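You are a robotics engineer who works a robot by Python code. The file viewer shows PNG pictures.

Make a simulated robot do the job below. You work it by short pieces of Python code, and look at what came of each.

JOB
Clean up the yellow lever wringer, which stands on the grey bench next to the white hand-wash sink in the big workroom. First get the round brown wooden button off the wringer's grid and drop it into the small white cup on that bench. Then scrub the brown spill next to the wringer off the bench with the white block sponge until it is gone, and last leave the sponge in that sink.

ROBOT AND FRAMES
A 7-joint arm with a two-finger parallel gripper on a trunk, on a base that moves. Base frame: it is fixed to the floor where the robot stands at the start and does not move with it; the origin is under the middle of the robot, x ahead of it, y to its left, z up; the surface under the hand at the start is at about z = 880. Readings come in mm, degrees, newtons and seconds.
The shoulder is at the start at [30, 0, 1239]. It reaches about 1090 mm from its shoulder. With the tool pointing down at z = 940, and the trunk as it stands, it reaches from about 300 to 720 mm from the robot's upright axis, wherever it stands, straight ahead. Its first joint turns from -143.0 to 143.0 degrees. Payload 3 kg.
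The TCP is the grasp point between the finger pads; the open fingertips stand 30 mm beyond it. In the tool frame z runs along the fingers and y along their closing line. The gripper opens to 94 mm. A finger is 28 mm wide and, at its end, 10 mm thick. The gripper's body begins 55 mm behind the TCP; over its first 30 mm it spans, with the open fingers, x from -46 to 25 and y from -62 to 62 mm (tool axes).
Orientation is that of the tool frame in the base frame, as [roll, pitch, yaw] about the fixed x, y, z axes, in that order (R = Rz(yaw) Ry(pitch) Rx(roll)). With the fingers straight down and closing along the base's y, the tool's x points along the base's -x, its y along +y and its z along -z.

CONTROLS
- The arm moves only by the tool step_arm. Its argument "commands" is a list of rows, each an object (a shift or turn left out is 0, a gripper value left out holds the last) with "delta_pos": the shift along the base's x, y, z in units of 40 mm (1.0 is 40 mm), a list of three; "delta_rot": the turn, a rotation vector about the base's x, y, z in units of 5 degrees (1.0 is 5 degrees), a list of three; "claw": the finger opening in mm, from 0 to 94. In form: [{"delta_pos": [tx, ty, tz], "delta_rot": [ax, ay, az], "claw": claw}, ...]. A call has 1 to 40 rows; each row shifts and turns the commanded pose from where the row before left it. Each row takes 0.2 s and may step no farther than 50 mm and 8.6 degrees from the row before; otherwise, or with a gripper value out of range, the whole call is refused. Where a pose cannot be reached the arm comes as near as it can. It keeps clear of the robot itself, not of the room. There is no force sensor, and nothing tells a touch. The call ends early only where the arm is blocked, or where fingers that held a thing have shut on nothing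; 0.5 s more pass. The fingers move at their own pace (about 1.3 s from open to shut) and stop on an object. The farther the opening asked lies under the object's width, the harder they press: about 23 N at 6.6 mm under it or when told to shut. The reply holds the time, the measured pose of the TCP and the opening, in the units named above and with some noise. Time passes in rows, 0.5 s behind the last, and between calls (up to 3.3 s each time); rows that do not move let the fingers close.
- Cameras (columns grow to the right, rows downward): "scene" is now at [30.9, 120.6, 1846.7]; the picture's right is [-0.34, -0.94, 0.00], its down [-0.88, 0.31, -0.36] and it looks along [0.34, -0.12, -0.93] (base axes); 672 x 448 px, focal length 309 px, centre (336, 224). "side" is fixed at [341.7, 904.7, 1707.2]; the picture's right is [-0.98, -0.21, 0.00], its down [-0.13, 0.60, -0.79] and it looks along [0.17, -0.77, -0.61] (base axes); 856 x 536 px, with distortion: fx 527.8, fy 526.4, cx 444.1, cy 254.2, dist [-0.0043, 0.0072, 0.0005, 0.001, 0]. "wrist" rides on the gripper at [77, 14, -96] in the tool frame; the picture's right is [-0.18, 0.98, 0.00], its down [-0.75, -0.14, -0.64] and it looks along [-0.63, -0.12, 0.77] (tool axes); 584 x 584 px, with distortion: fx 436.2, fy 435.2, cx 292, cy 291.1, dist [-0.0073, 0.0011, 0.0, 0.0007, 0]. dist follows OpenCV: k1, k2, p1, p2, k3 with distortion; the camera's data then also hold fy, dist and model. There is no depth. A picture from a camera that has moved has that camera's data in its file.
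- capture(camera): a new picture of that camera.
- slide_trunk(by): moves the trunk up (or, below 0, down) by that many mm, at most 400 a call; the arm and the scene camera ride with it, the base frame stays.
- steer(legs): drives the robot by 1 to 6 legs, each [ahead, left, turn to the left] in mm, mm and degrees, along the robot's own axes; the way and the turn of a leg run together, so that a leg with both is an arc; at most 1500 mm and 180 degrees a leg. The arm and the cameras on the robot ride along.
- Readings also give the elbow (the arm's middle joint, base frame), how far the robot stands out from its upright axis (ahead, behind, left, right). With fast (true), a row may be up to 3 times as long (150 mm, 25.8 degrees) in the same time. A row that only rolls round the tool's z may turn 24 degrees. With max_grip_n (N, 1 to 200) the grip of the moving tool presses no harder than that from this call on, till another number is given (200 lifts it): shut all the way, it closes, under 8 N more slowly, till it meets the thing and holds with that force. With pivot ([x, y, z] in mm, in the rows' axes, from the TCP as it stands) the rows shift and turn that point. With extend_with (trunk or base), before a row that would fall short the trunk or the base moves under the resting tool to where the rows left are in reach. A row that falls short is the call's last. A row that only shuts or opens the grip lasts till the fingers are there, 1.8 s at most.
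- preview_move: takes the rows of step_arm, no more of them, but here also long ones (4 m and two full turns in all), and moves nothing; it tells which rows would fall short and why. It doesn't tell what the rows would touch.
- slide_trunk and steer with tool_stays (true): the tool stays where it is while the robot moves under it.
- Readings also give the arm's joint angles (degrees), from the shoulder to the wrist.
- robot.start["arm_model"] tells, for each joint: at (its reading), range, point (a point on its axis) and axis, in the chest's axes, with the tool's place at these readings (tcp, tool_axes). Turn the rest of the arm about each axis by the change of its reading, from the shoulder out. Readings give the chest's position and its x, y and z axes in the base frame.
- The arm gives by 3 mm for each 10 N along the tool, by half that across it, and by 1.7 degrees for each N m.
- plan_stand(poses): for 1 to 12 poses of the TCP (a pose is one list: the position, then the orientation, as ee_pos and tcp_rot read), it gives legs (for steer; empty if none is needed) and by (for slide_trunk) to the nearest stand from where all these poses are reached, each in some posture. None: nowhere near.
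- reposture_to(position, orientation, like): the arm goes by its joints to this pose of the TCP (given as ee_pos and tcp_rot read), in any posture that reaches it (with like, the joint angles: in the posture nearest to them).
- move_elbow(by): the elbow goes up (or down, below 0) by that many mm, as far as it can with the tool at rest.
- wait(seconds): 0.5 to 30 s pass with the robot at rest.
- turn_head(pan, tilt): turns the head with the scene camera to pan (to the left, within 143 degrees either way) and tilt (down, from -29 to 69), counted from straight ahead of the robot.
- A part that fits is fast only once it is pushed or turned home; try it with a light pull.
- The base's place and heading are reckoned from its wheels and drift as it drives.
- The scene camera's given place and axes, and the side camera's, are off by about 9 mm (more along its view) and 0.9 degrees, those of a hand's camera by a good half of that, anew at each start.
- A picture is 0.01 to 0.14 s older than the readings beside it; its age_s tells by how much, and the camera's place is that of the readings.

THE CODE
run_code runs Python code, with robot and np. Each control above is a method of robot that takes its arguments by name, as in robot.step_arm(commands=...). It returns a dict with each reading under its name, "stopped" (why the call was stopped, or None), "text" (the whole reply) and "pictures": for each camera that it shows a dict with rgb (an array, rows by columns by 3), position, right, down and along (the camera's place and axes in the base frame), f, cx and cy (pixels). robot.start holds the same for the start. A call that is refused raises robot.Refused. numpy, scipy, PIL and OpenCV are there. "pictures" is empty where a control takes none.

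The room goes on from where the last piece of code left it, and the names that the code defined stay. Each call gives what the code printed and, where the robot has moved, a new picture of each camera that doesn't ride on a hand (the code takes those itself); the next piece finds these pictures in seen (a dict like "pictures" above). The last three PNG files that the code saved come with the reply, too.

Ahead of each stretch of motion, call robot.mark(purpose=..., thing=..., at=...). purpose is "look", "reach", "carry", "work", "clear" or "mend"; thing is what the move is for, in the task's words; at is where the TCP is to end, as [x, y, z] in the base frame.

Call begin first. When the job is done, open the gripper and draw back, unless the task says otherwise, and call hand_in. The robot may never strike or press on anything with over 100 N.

Request:
begin()

```text
The code runs in /workdir/runs/start0.
t: 0.0
ee_pos: [503.8, -9.6, 1298.3]
tcp_rot: [-180.0, -0.1, 180.0]
finger_gap: 93.8
joint angles: [3.5, 8.5, -2.6, 24.9, 5.7, 18.3, -4.5]
elbow: [334.2, 0.2, 1690.0]
trunk travel left (down, up): [-331.0, 59.0]
robot x, y, heading: [2.0, 3.9, 0.3]
stands out: [559.0, 300.0, 271.0, 271.0]
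chest position: [3.2, 1.1, 1322.4]
chest axes: [[1.0, 0.0, -0.0021], [0.0, 1.0, -0.0005], [0.0021, 0.0005, 1.0]]
head pan, tilt: [-19.7, 68.8]
at 0 s; pictures: scene, side
```

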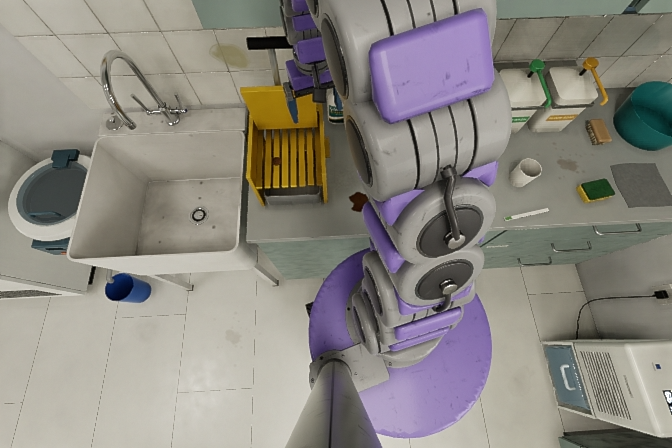

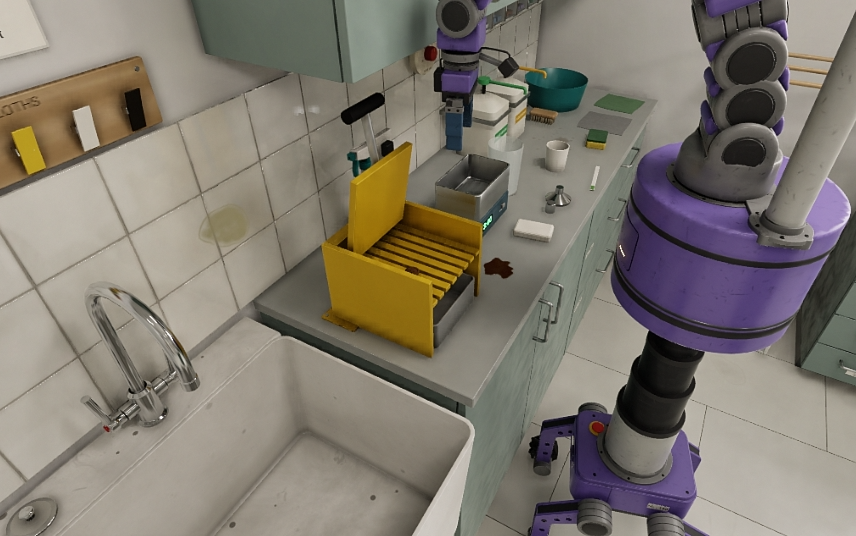

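```python
from PIL import Image
import cv2, json
print({k:(v if k not in('pictures',) else None) for k,v in robot.start.items()})
P0={}
for c in ['scene','side','wrist']:
    r=robot.capture(camera=c)
    p=r['pictures'][c]; P0[c]=p
    print(c,{k:v for k,v in p.items() if k!='rgb'})
def save(p,name,box=None,s=1):
    im=Image.fromarray(np.asarray(p['rgb']).astype(np.uint8))
    if box: im=im.crop(box)
    im=im.resize((int(im.width*s),int(im.height*s)),Image.BICUBIC)
    im.save(name)
save(P0['scene'],'a.png',None,2)
save(P0['side'],'b.png',(300,50,680,380),4)
save(P0['wrist'],'c.png',None,2)
```

```text
{'stopped': None, 'text': 't: 0.0\nee_pos: [503.8, -9.6, 1298.3]\ntcp_rot: [-180.0, -0.1, 180.0]\nfinger_gap: 93.8\njoint angles: [3.5, 8.5, -2.6, 24.9, 5.7, 18.3, -4.5]\nelbow: [334.2, 0.2, 1690.0]\ntrunk travel left (down, up): [-331.0, 59.0]\nrobot x, y, heading: [2.0, 3.9, 0.3]\nstands out: [559.0, 300.0, 271.0, 271.0]\nchest position: [3.2, 1.1, 1322.4]\nchest axes: [[1.0, 0.0, -0.0021], [0.0, 1.0, -0.0005], [0.0021, 0.0005, 1.0]]\nhead pan, tilt: [-19.7, 68.8]', 't': 0.0, 'ee_pos': [503.8, -9.6, 1298.3], 'tcp_rot': [-180.0, -0.1, 180.0], 'finger_gap': 93.8, 'joint angles': [3.5, 8.5, -2.6, 24.9, 5.7, 18.3, -4.5], 'elbow': [334.2, 0.2, 1690.0], 'trunk travel left (down, up)': [-331.0, 59.0], 'robot x, y, heading': [2.0, 3.9, 0.3], 'stands out': [559.0, 300.0, 271.0, 271.0], 'chest position': [3.2, 1.1, 1322.4], 'chest axes': [[1.0, 0.0, -0.0021], [0.0, 1.0, -0.0005], [0.0021, 0.0005, 1.0]], 'head pan, tilt': [-19.7, 68.8], 'pictures': None, 'arm_model': {'at': [3.47, 8.49, -2.59, 24.92, 5.72, 18.28, -4.52], 'range': [[-141.0, 141.0], [-24.0, 37.0], [-36.0, 36.0], [-17.0, 37.0], [-164.0, 164.0], [-39.0, 39.0], [-172.0, 172.0]], 'point': [[27.3, -0.6, -84.1], [56.8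, -2.6, 133.6], [115.3, -3.1, 256.8], [330.3, 1.2, 366.7], [385.9, -3.2, 327.6], [497.9, -12.0, 173.4], [498.1, -12.0, 113.4]], 'axis': [[0.0021, 0.0005, -1.0], [0.1815, 2.9945, 0.002], [1.804, -0.1088, -0.8567], [0.0865, 3.9859, -0.3241], [0.8168, -0.0643, -0.5733], [0.237, 2.9906, 0.0021], [0.0033, 0.0004, -1.0]], 'slides': [False, False, False, False, False, False, False], 'tcp': [498.5, -11.9, -21.6], 'tool_axes': [[-1.0, 0.0002, -0.0033], [0.0002, 1.0, 0.0004], [0.0033, 0.0004, -1.0]]}}
scene {'position': array([  31. ,  120.6, 1846.7]), 'right': array([-0.3363, -0.9417,  0.0012]), 'down': array([-0.8785,  0.3133, -0.3606]), 'along': array([ 0.3392, -0.1224, -0.9327]), 'f': 309.4, 'cx': 336.0, 'cy': 224.0, 'age_s': 0.046}
side {'position': array([ 341.7,  904.7, 1707.2]), 'right': array([-0.9777, -0.21  ,  0.    ]), 'down': array([-0.1286,  0.5987, -0.7906]), 'along': array([ 0.166 , -0.7729, -0.6124]), 'f': 527.8, 'cx': 444.1, 'cy': 254.2, 'fy': 526.4, 'dist': array([-0.0043,  0.0072,  0.0005,  0.001 ,  0.    ]), 'model': 'radial', 'age_s': 0.044}
wrist {'position': array([ 427.5,    3.3, 1394.4]), 'right': array([ 0.183 ,  0.9831, -0.0026]), 'down': array([ 0.7549, -0.1389,  0.641 ]), 'along': array([ 0.6298, -0.1193, -0.7676]), 'f': 436.2, 'cx': 292.0, 'cy': 291.1, 'fy': 435.2, 'dist': array([-0.0073,  0.0011,  0.    ,  0.0007,  0.    ]), 'model': 'radial', 'age_s': 0.039}
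at 3 s; pictures: a.png, b.png, c.png
```

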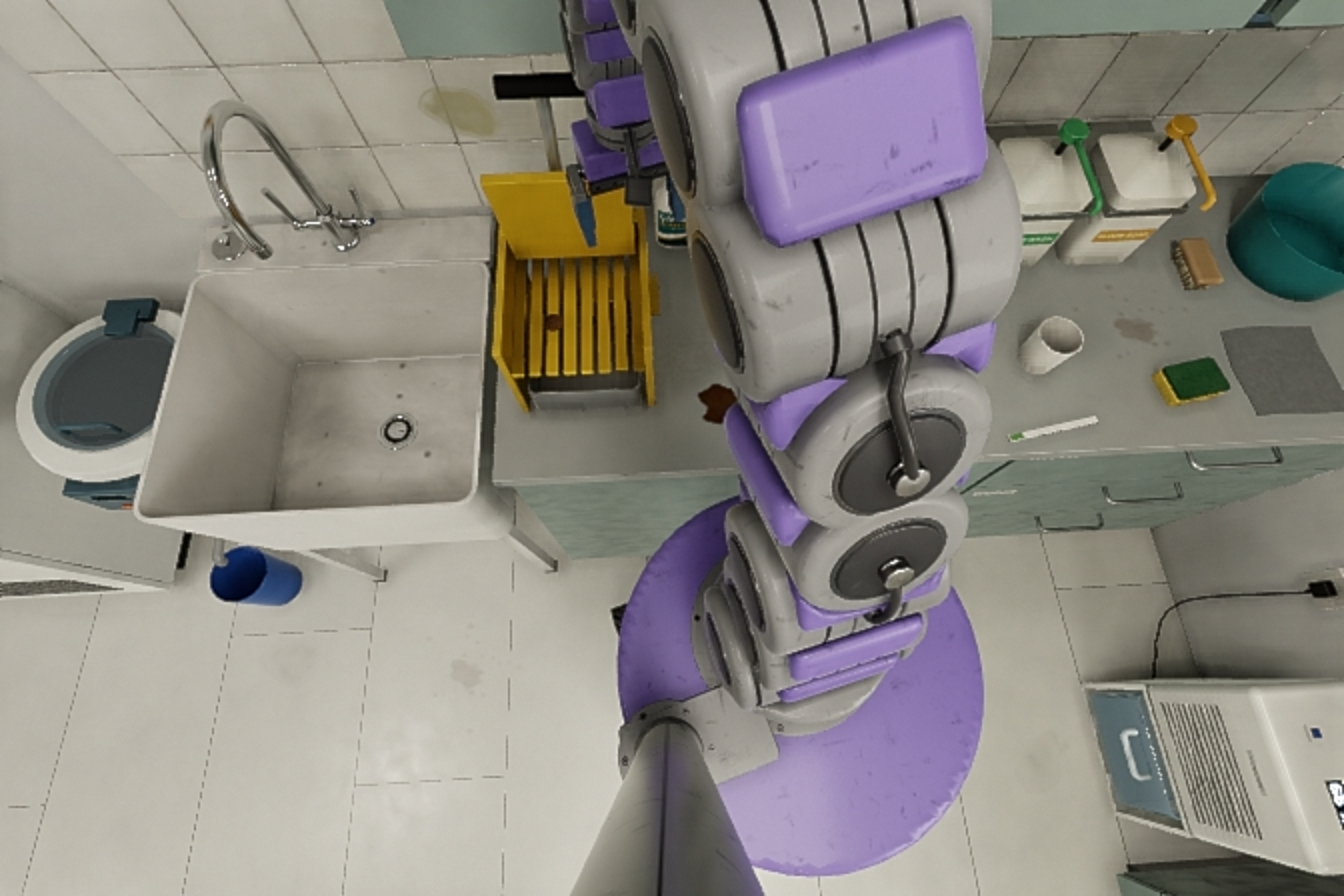

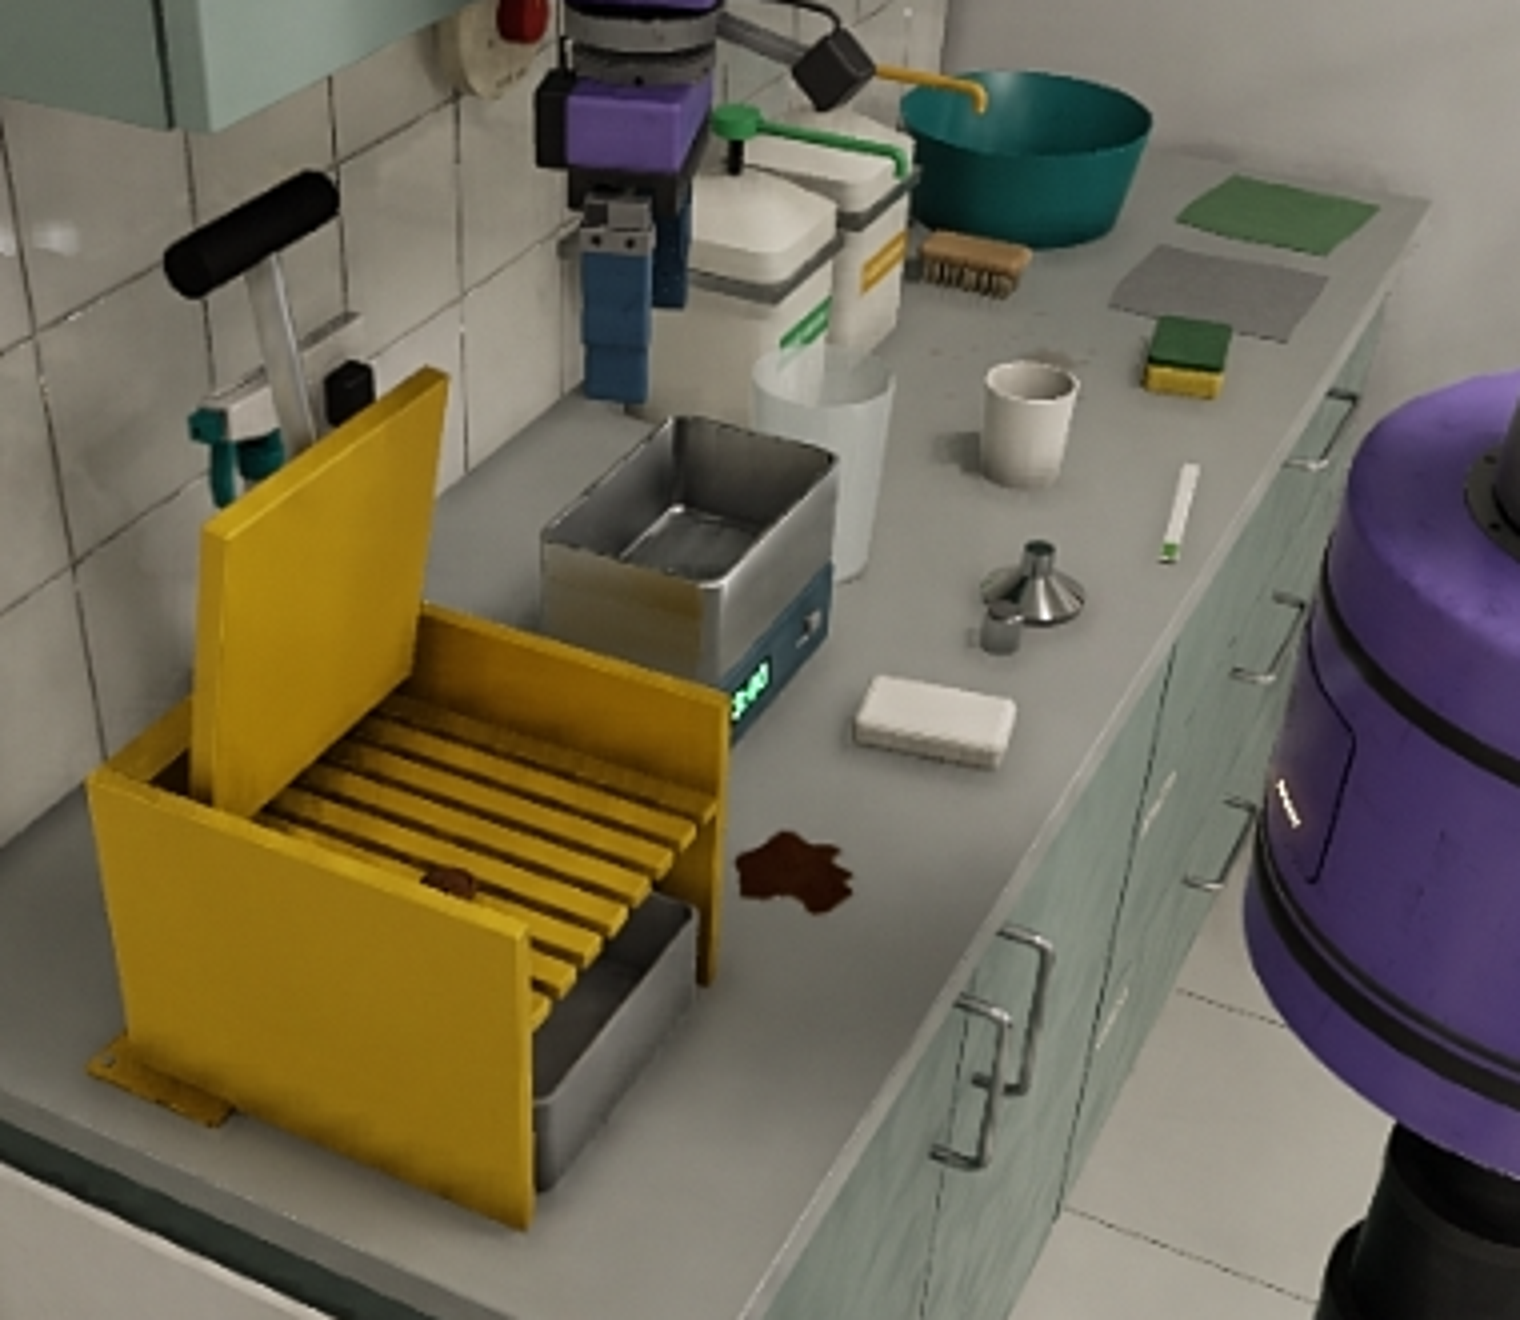

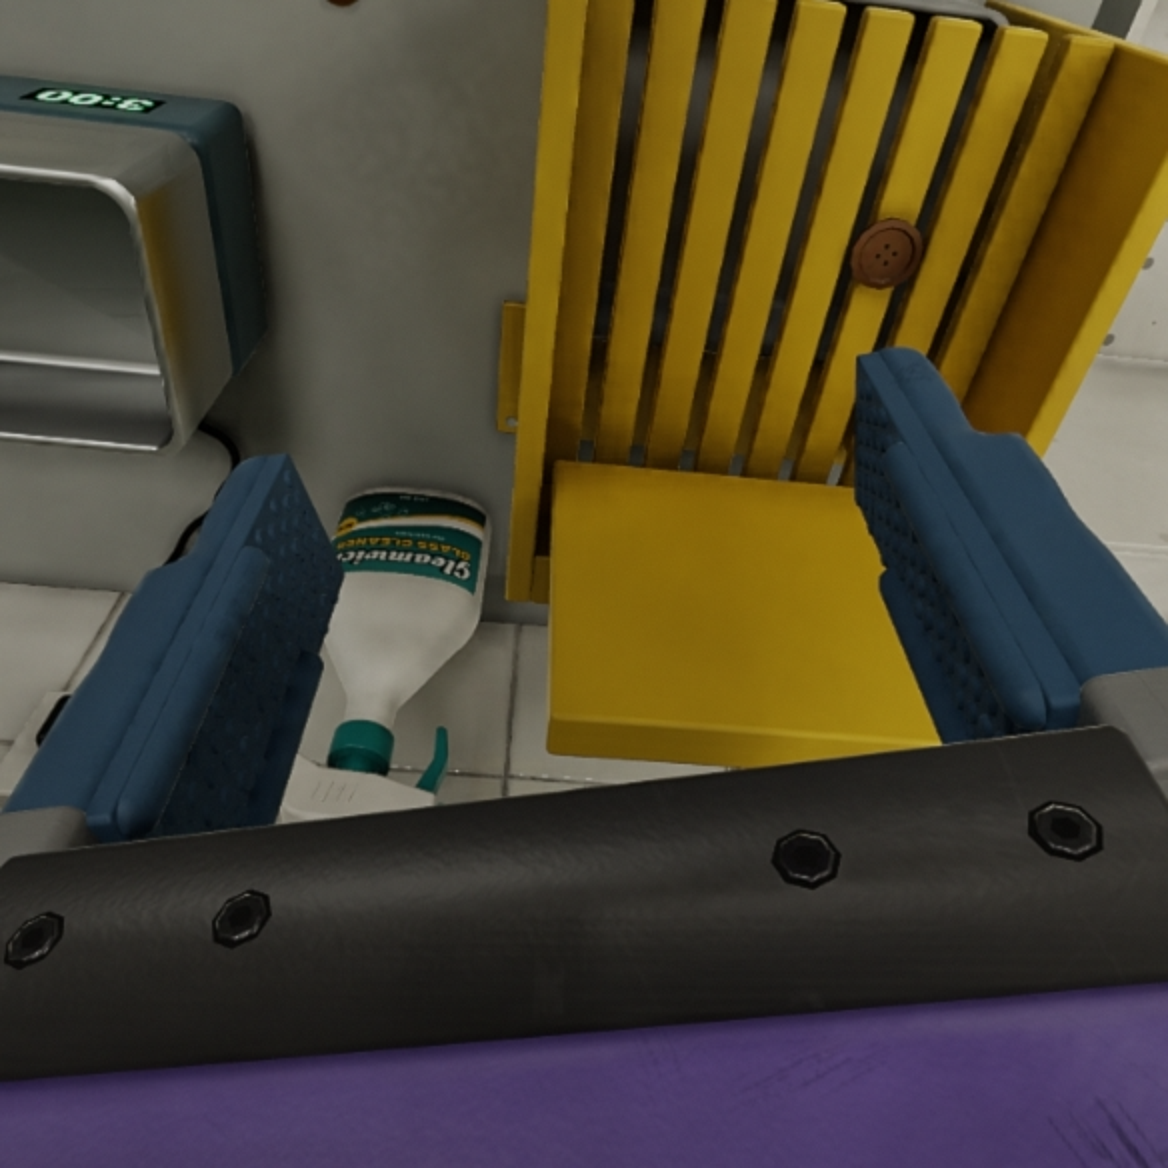

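```python
from scipy.spatial.transform import Rotation as Rot
def Kof(p):
    return np.array([[p['f'],0,p['cx']],[0,p.get('fy',p['f']),p['cy']],[0,0,1.]]), np.array(p.get('dist',np.zeros(5)),float)
def Rof(p): return np.array([p['right'],p['down'],p['along']],float).T
def ray(p,uv):
    K,D=Kof(p)
    n=cv2.undistortPoints(np.array([[uv]],float),K,D)[0,0]
    d=Rof(p)@np.array([n[0],n[1],1]); return np.array(p['position'],float),d/np.linalg.norm(d)
def onz(p,uv,z):
    o,d=ray(p,uv); return o+d*(z-o[2])/d[2]
def proj(p,X):
    K,D=Kof(p); X=np.atleast_2d(X).astype(float)
    Xc=(X-p['position'])@Rof(p)
    return cv2.projectPoints(Xc,np.zeros(3),np.zeros(3),K,D)[0][:,0]
def tri(*obs):
    A=np.zeros((3,3));b=np.zeros(3);rs=[]
    for p,uv in obs:
        o,d=ray(p,uv);M=np.eye(3)-np.outer(d,d);A+=M;b+=M@o;rs.append((o,M))
    X=np.linalg.solve(A,b)
    return X.round(1),[round(float(np.linalg.norm(M@(X-o))),1) for o,M in rs]
from PIL import ImageDraw
def grid(p,name,box,s,step=10):
    im=Image.fromarray(np.asarray(p['rgb']).astype(np.uint8)).crop(box)
    im=im.resize((int(im.width*s),int(im.height*s)),Image.BICUBIC)
    d=ImageDraw.Draw(im)
    for x in range((box[0]//step+1)*step,box[2],step):
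        X=(x-box[0]+.5)*s; d.line([X,0,X,8],fill='red'); d.text((X+2,8),str(x),fill='red')
        for y in range((box[1]//step+1)*step,box[3],step):
            Y=(y-box[1]+.5)*s; d.point([(X,Y),(X+1,Y),(X,Y+1),(X+1,Y+1)],fill='cyan')
    for y in range((box[1]//step+1)*step,box[3],step):
        Y=(y-box[1]+.5)*s; d.line([0,Y,8,Y],fill='red'); d.text((10,Y-4),str(y),fill='red')
    im.save(name)
sc,sd,wr=P0['scene'],P0['side'],P0['wrist']
print('button',tri((sc,(276.5,161)),(sd,(412,270)),(wr,(443.5,126.3))))
print('button',tri((sc,(276.5,161)),(sd,(412,270))),tri((sd,(412,270)),(wr,(443.5,126.3))),tri((sc,(276.5,161)),(wr,(443.5,126.3))))
print('cup rim',tri((sc,(529.7,167.5)),(sd,(557.3,144.8))))
grid(sc,'a.png',(225,20,385,250),6)
grid(sd,'b.png',(310,130,570,370),5)
grid(sc,'c.png',(480,130,640,250),8)
```

```text
button (array([ 580.4,  109.9, 1026.1]), [8.2, 1.4, 7.3])
button (array([ 579.1,  116.4, 1033.6]), [2.7, 2.7]) (array([ 579.2,  104.9, 1021.1]), [1.4, 1.4]) (array([ 584.4,  110.9, 1020. ]), [7.6, 7.6])
cup rim (array([ 318.4, -654.8,  969.2]), [5.5, 5.5])
at 3 s; pictures: a.png, b.png, c.png
```

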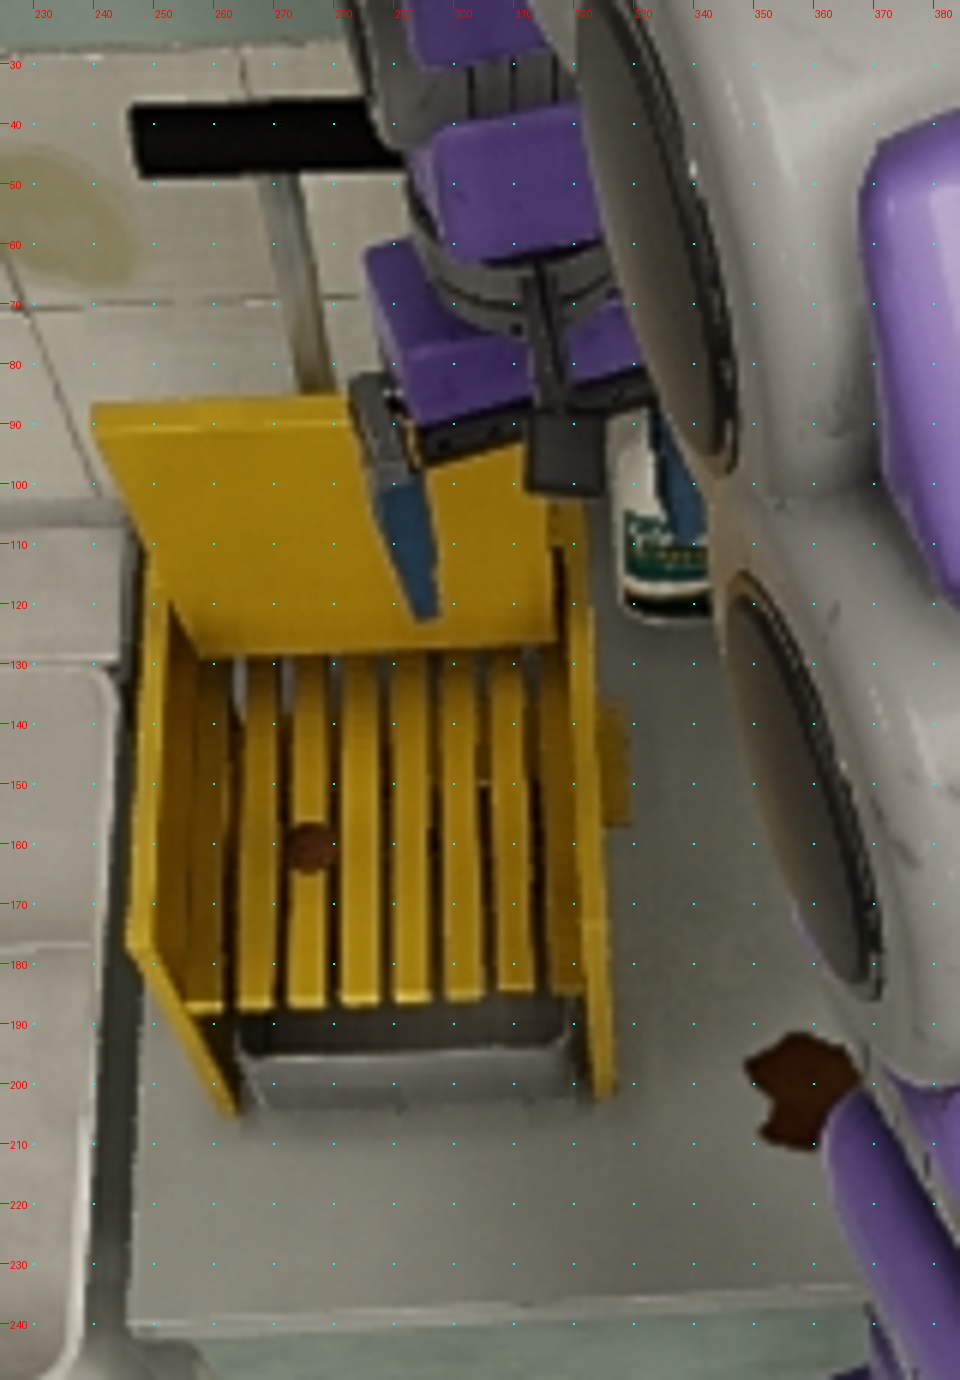

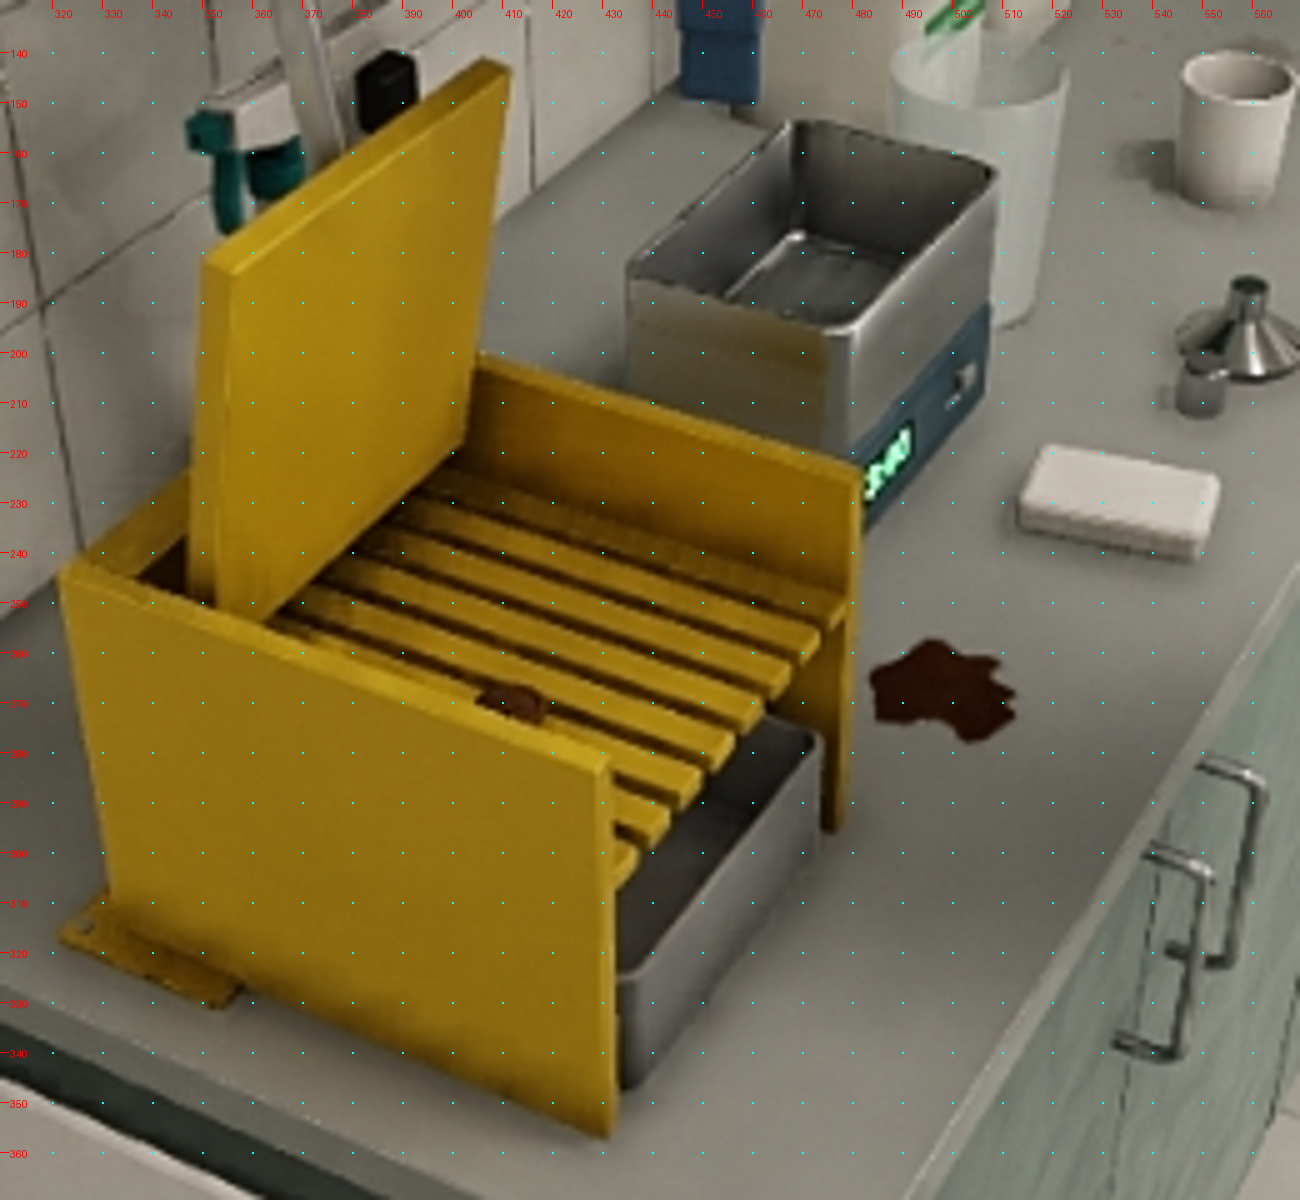

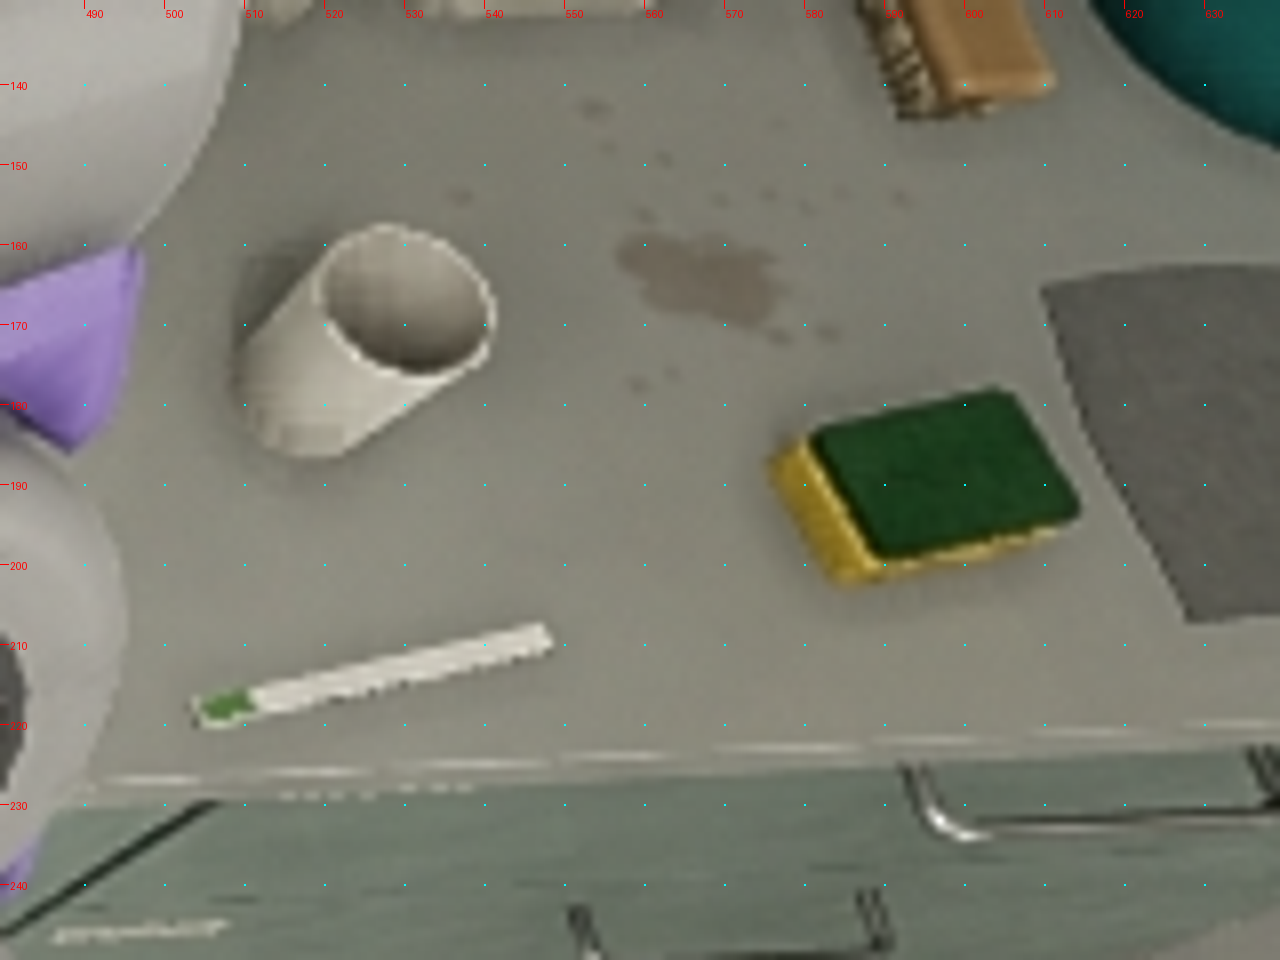

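```python
grid(wr,'a.png',(240,0,584,400),3.5,20)
grid(sd,'b.png',(420,0,680,250),5)
grid(sd,'c.png',(0,230,600,536),2.5,20)
```

```text
at 3 s; pictures: a.png, b.png, c.png
```

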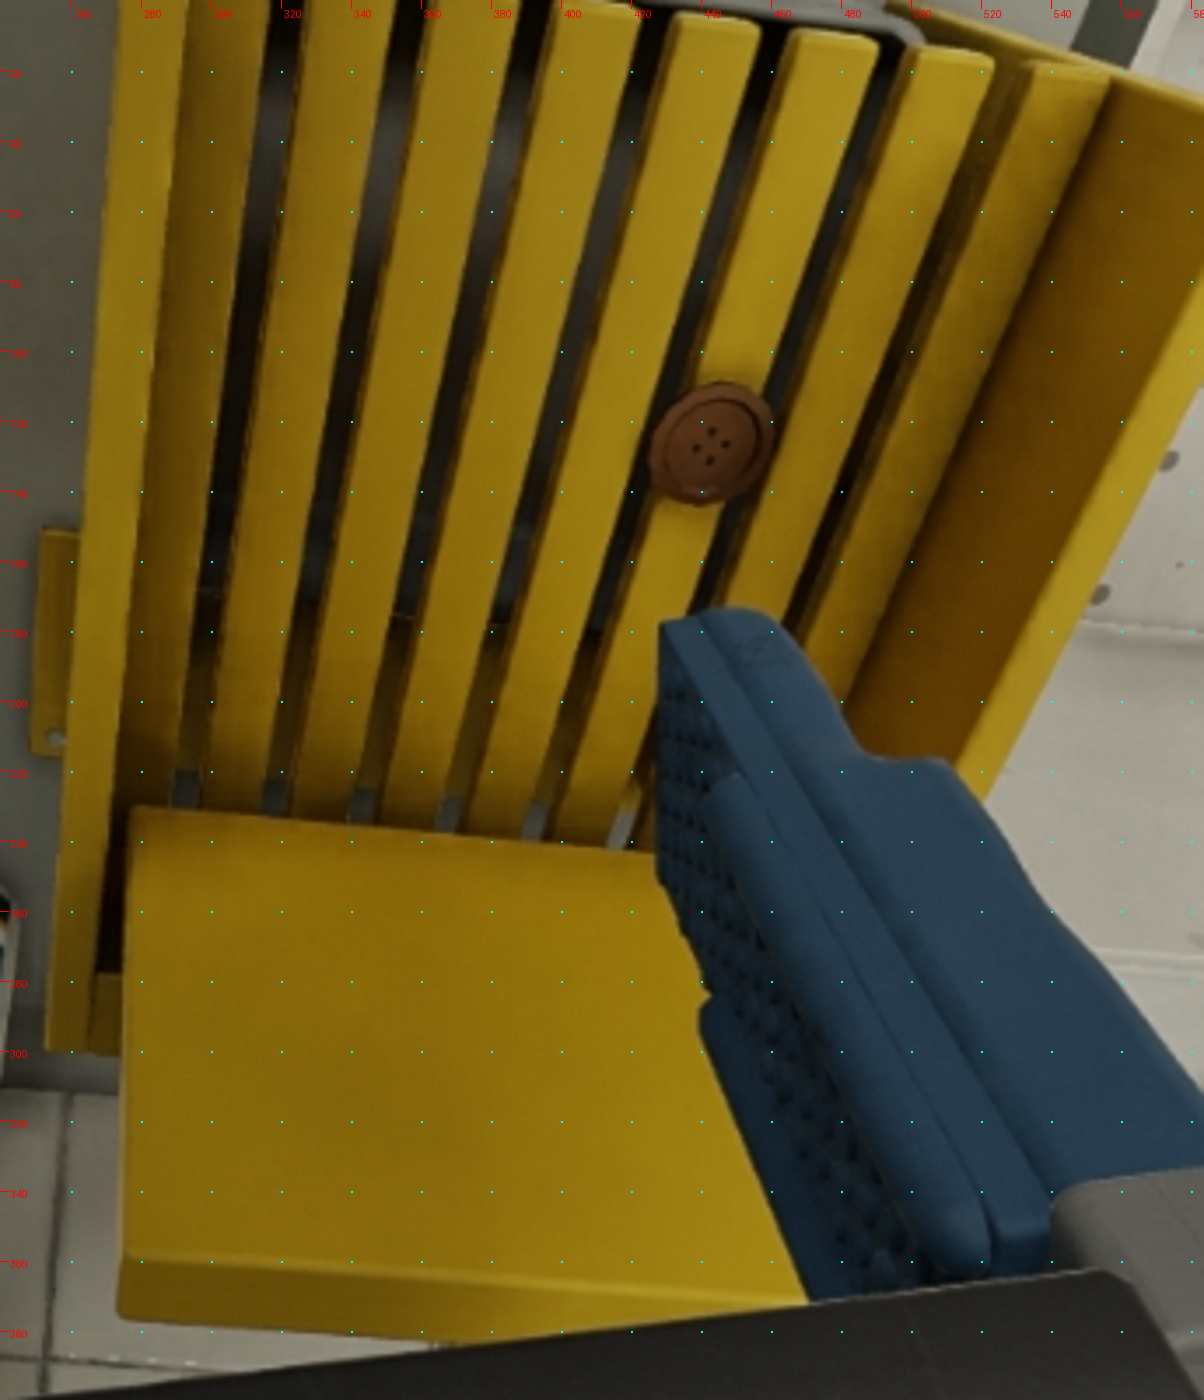

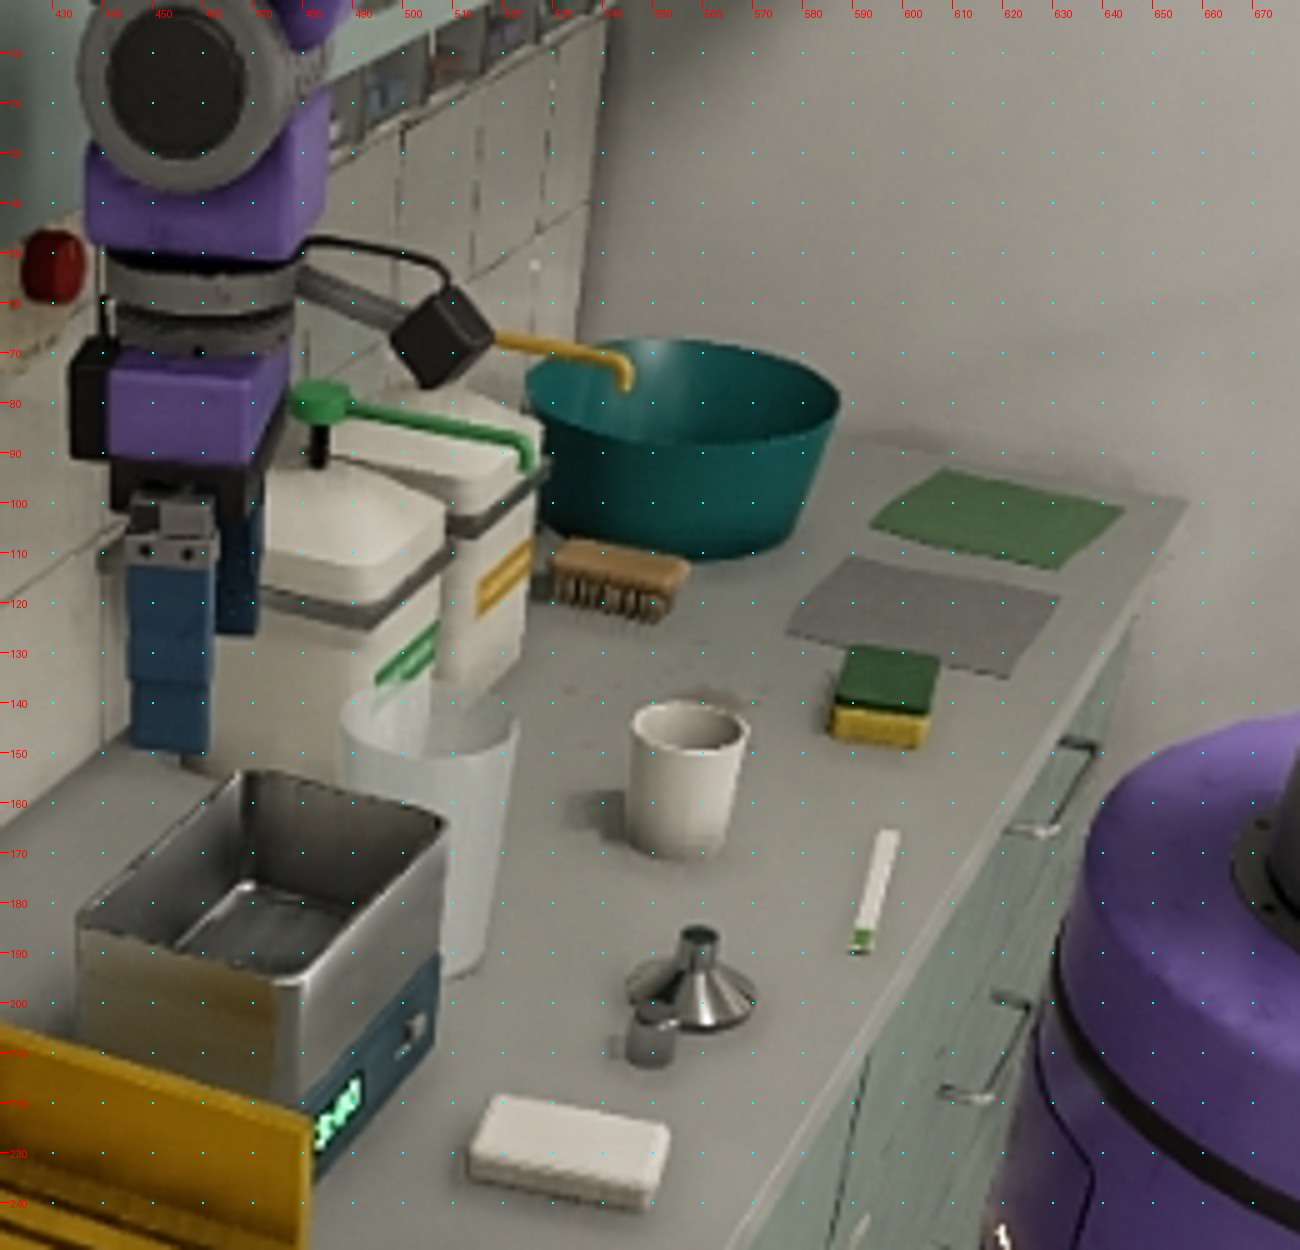

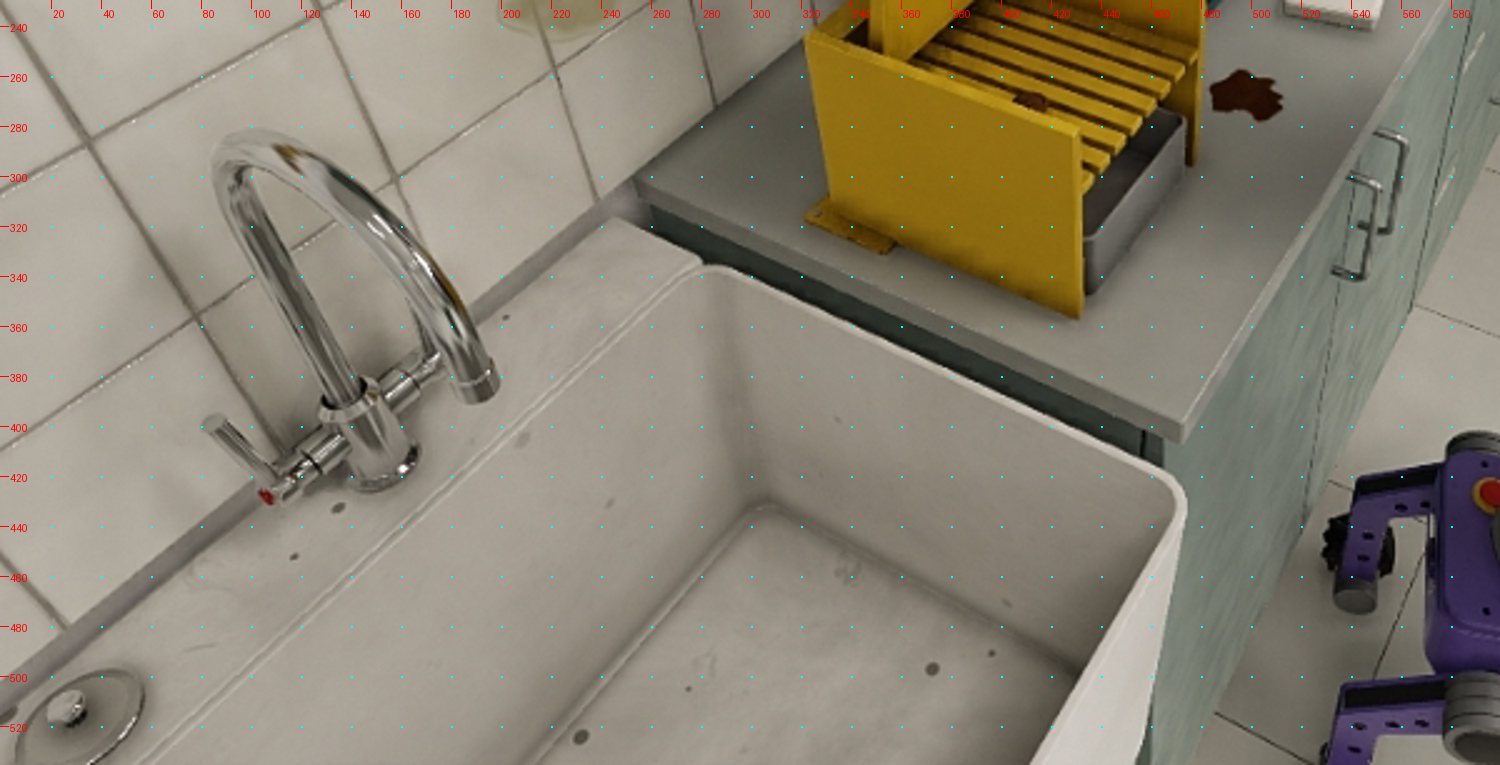

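```python
from scipy.optimize import least_squares
print(proj(wr,[[503.8-14,-9.6+47,1268.3],[503.8-14,-9.6-47,1268.3],[503.8+14,-9.6+47,1268.3],[503.8+14,-9.6-47,1268.3]]))
print(proj(sd,[[503.8,-9.6+57,1268.3],[503.8,-9.6-47,1268.3]]),proj(sc,[[503.8-14,-9.6+52,1268.3]]))
LM={'button':dict(sc=(276.3,160.6),sd=(411.7,269.3),wr=(442.8,126.7)),
'pl_tfr':dict(sd=(411.3,143.8),wr=(274.5,358)),
'pl_tbr':dict(sd=(406.5,141.3),wr=(273,375.5)),
'pl_tfl':dict(sd=(355,183.5),sc=(240.3,91)),
'pl_tbl':dict(sd=(350.5,181),sc=(239.7,86.7)),
'pl_bfr':dict(sd=(402,218),wr=(277,230),sc=(317,126)),
'lw_tf':dict(sd=(429,284),sc=(245.5,177)),
'lw_bf':dict(sd=(431,357),sc=(261.5,205.5),z=1),
'rw_bf':dict(sd=(476.5,296),sc=(323.5,202.5),z=1),
'bench':dict(sd=(472.5,399.5),sc=(245.7,240.5),z=1),
's2':dict(wr=(512,14),sc=(267,186.3),sd=(441.5,292)),
's3':dict(wr=(479,9.5),sc=(275.5,186),sd=(447.5,285)),
's4':dict(wr=(445,4.7),sc=(284.3,185.6),sd=(454,278)),
'cup':dict(sc=(530,166.8),sd=(557.3,144.5)),
'st1':dict(sc=(504.5,218.5),sd=(591.3,190),z=1),
'st2':dict(sc=(548,208.8),sd=(597.5,165.5),z=1),
'cl1':dict(sc=(609.5,165.3),sd=(576.5,125.7),z=1),
'cl2':dict(sc=(628,207),sd=(621.3,135),z=1),
}
FIX=[('sd',[503.8,-9.6+57,1268.3],(453.5,149.5),1),('sc',[503.8-14,-9.6+52,1268.3],(295.7,122.5),1),
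('wr',[503.8-14,-9.6+47,1268.3],(428,177),3),('wr',[503.8-14,-9.6-47,1268.3],(144.5,227),3)]
C0=dict(sc=sc,sd=sd,wr=wr)
def adj(p,v):
    q=dict(p);R=Rot.from_rotvec(np.radians(v[3:6])).as_matrix()@Rof(p)
    q['position']=p['position']+v[:3];q['right'],q['down'],q['along']=R.T;return q
names=list(LM)
X0=np.array([tri(*[(C0[c],LM[n][c]) for c in C0 if c in LM[n]])[0] for n in names])
def res(v):
    C={c:adj(C0[c],v[6*i:6*i+6]) for i,c in enumerate(C0)};X=v[19:].reshape(-1,3);r=[]
    for i,c in enumerate(C0):
        s=.55 if c=='wr' else 1
        r+=list(v[6*i:6*i+3]/(6*s))+list(v[6*i+3:6*i+6]/(.55*s))
    r.append((v[18]-880)/4)
    for n,x in zip(names,X):
        for c in C:
            if c in LM[n]: r+=list((proj(C[c],x)[0]-LM[n][c])/(1.2 if c=='wr' else .6))
        if 'z' in LM[n]: r.append((x[2]-v[18])/1.5)
    for c,x,uv,s in FIX: r+=list((proj(C[c],np.array(x))[0]-uv)/s)
    return np.array(r)
s=least_squares(res,np.r_[np.zeros(18),880,X0.ravel()])
print(s.cost,s.x[:18].reshape(3,6).round(2),s.x[18])
cov=np.linalg.inv(s.jac.T@s.jac);sg=np.sqrt(np.diag(cov))[19:].reshape(-1,3)
XL=dict(zip(names,s.x[19:].reshape(-1,3)))
for n,g in zip(names,sg): print(n,XL[n].round(1),g.round(1))
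CA={c:adj(C0[c],s.x[6*i:6*i+6]) for i,c in enumerate(C0)}
V0=s.x[:18].reshape(3,6)
print(res(s.x)[-8:].round(1))
```

```text
[[441.50003753 164.13252224]
 [148.57951985 213.76525154]
 [438.86375808 240.50555998]
 [178.10016269 279.35810431]]
[[455.98461893 151.45675581]
 [466.1701369  127.8783646 ]] [[300.28267157 127.85020997]]
8.376938537003202 [[-2.71 -2.99 -1.92 -0.05  0.72 -0.48]
 [-3.24  0.03 -3.97 -0.11  0.29  0.04]
 [-3.85  3.16  0.4   0.25  0.04 -0.09]] 877.9343545847858
button [ 573.4  108.2 1023.3] [1.7 1.5 2.4]
pl_tfr [ 606.7  -37.8 1228.7] [2.1 1.3 2. ]
pl_tbr [ 617.6  -40.9 1231.8] [2.2 1.3 2. ]
pl_tfl [ 662.7  138.4 1229. ] [2.1 2.2 2.2]
pl_tbl [ 671.8  136.6 1232.4] [2.1 2.2 2.2]
pl_bfr [ 638.2  -47.8 1038.3] [2.1 1.8 2.9]
lw_tf [ 514.1  204.5 1077. ] [1.8 2.1 2.6]
lw_bf [513.2 202.7 878.3] [2.3 2.4 2.9]
rw_bf [4.525e+02 4.000e-01 8.783e+02] [2.2 2.7 2.9]
bench [412.5 286.1 877.1] [2.4 2.5 2.9]
s2 [ 500.5  157.5 1018.4] [1.6 1.6 2.3]
s3 [ 493.4  133.6 1017.4] [1.5 1.5 2.4]
s4 [ 485.7  109.  1016.9] [1.5 1.5 2.4]
cup [ 307.7 -673.   957.9] [3.9 7.2 4.4]
st1 [ 189.4 -552.4  877.6] [3.6 5.7 3.1]
st2 [ 169.3 -711.8  878.3] [4.1 7.  3.1]
cl1 [  240.5 -1019.4   877.8] [5.3 9.9 3.1]
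cl2 [  81.  -974.1  877.8] [5.2 9.9 3.1]
[-0.2  0.2 -0.3  0.5  0.3  0.1 -0.4 -0.4]
at 3 s; pictures: none, as the robot has not moved
```

```python
S,D_,W=CA['sc'],CA['sd'],CA['wr']
print('cab',tri((S,(203,29)),(D_,(353,82))))
print('sink rim FR',tri((S,(238,250)),(D_,(473,424))),'BR',tri((S,(244,131)),(D_,(285,335))))
for uv in [(68,257),(96,137)]: print('sink rim',onz(S,uv,880).round())
print('sink bottom BR',tri((S,(239,177.5)),(D_,(305,432))))
print('spout',tri((S,(132,126)),(D_,(191,386))))
print('spill',[onz(D_,uv,878).round() for uv in [(483.5,265),(484.5,274),(496,257.5),(509,261),(512.5,273),(504,277.5),(497.5,267.5)]])
print('sponge bottom',[onz(D_,uv,878).round() for uv in [(513,235.5),(549,241.5)]])
for z in(898,903,908): print('sponge top',[onz(D_,uv,z).round() for uv in [(513,229.5),(549.5,235.5),(554,224.5),(518.5,218)]])
print('bath',[onz(D_,uv,1010).round() for uv in [(434.5,183),(478,196.5),(509,164),(468,153)]], onz(D_,(506.5,209),878))
print('beaker',onz(D_,(503,188),878),[onz(D_,(505.5,143),z).round() for z in (1000,1020,1040)])
print('funnel',onz(D_,(557.5,199),878),onz(D_,(549.5,210),878))
print('cup w',onz(D_,(545.5,144),958),onz(D_,(569.3,145),958))
pts=[onz(W,uv,1022).round(1) for uv in [(425,131),(461,122),(446,108.5),(440,144)]];print(pts,np.linalg.norm(pts[0]-pts[1]),np.linalg.norm(pts[2]-pts[3]))
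a=onz(W,(479,9.5),1017.5);b=onz(W,(407,235),1017.5);print(a,b,np.degrees(np.arctan2(*(b-a)[[1,0]])))
grid(sc,'a.png',(50,30,290,310),5)
for pose in [[573,108,1048,180,0,163.3],[308,-673,985,180,0,115],[380,-60,915,180,0,165],[550,450,720,180,0,200]]:
    try: print(pose,robot.plan_stand(poses=[pose])['text'])
    except Exception as e: print(e)
```

```text
cab (array([ 637.1,  162.2, 1420.9]), [1.1, 1.1])
sink rim FR (array([402.6, 321.1, 848.5]), [2.3, 2.3]) BR (array([849.7, 185.9, 852.2]), [3.4, 3.4])
sink rim [551. 828. 880.]
sink rim [990. 704. 880.]
sink bottom BR (array([794.6, 281.1, 642.3]), [2.3, 2.3])
spout (array([ 816.1,  488.7, 1057.8]), [0.9, 0.9])
spill [array([ 454., -117.,  878.]), array([446., -83., 878.]), array([ 428., -154.,  878.]), array([ 394., -147.,  878.]), array([ 380., -102.,  878.]), array([398., -80., 878.]), array([ 419., -115.,  878.])]
sponge bottom [array([ 396., -260.,  878.]), array([ 300., -253.,  878.])]
sponge top [array([ 398., -259.,  898.]), array([ 301., -252.,  898.]), array([ 292., -306.,  898.]), array([ 389., -317.,  898.])]
sponge top [array([ 397., -252.,  903.]), array([ 301., -245.,  903.]), array([ 293., -299.,  903.]), array([ 389., -310.,  903.])]
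sponge top [array([ 397., -244.,  908.]), array([ 302., -238.,  908.]), array([ 293., -291.,  908.]), array([ 388., -302.,  908.])]
bath [array([ 612., -264., 1010.]), array([ 491., -222., 1010.]), array([ 435., -410., 1010.]), array([ 557., -451., 1010.])] [ 428.63745565 -386.5999297   878.        ]
beaker [ 453.20312302 -502.34456807  878.        ] [array([ 462., -560., 1000.]), array([ 458., -518., 1020.]), array([ 455., -476., 1040.])]
funnel [ 287.61337961 -474.22324331  878.        ] [ 307.4043853  -408.36977107  878.        ]
cup w [ 344.47356851 -668.02333329  958.        ] [ 270.48217974 -677.53622658  958.        ]
[array([ 574.9,   93.9, 1022. ]), array([ 572.8,  123.7, 1022. ]), array([ 559.2,  110.9, 1022. ]), array([ 588.9,  106.8, 1022. ])] 29.873901653449956 29.981661061388778
[ 493.22231979  133.3976855  1017.5       ] [ 681.11413368   77.66826903 1017.5       ] -16.520554086230327
[573, 108, 1048, 180, 0, 163.3] legs: []
by: 0.0
[308, -673, 985, 180, 0, 115] legs: [[0.0, -75.0, 0.0]]
by: 0.0
[380, -60, 915, 180, 0, 165] legs: []
by: 0.0
[550, 450, 720, 180, 0, 200] legs: []
by: -200.0
at 7 s; pictures: scene, side, a.png
```

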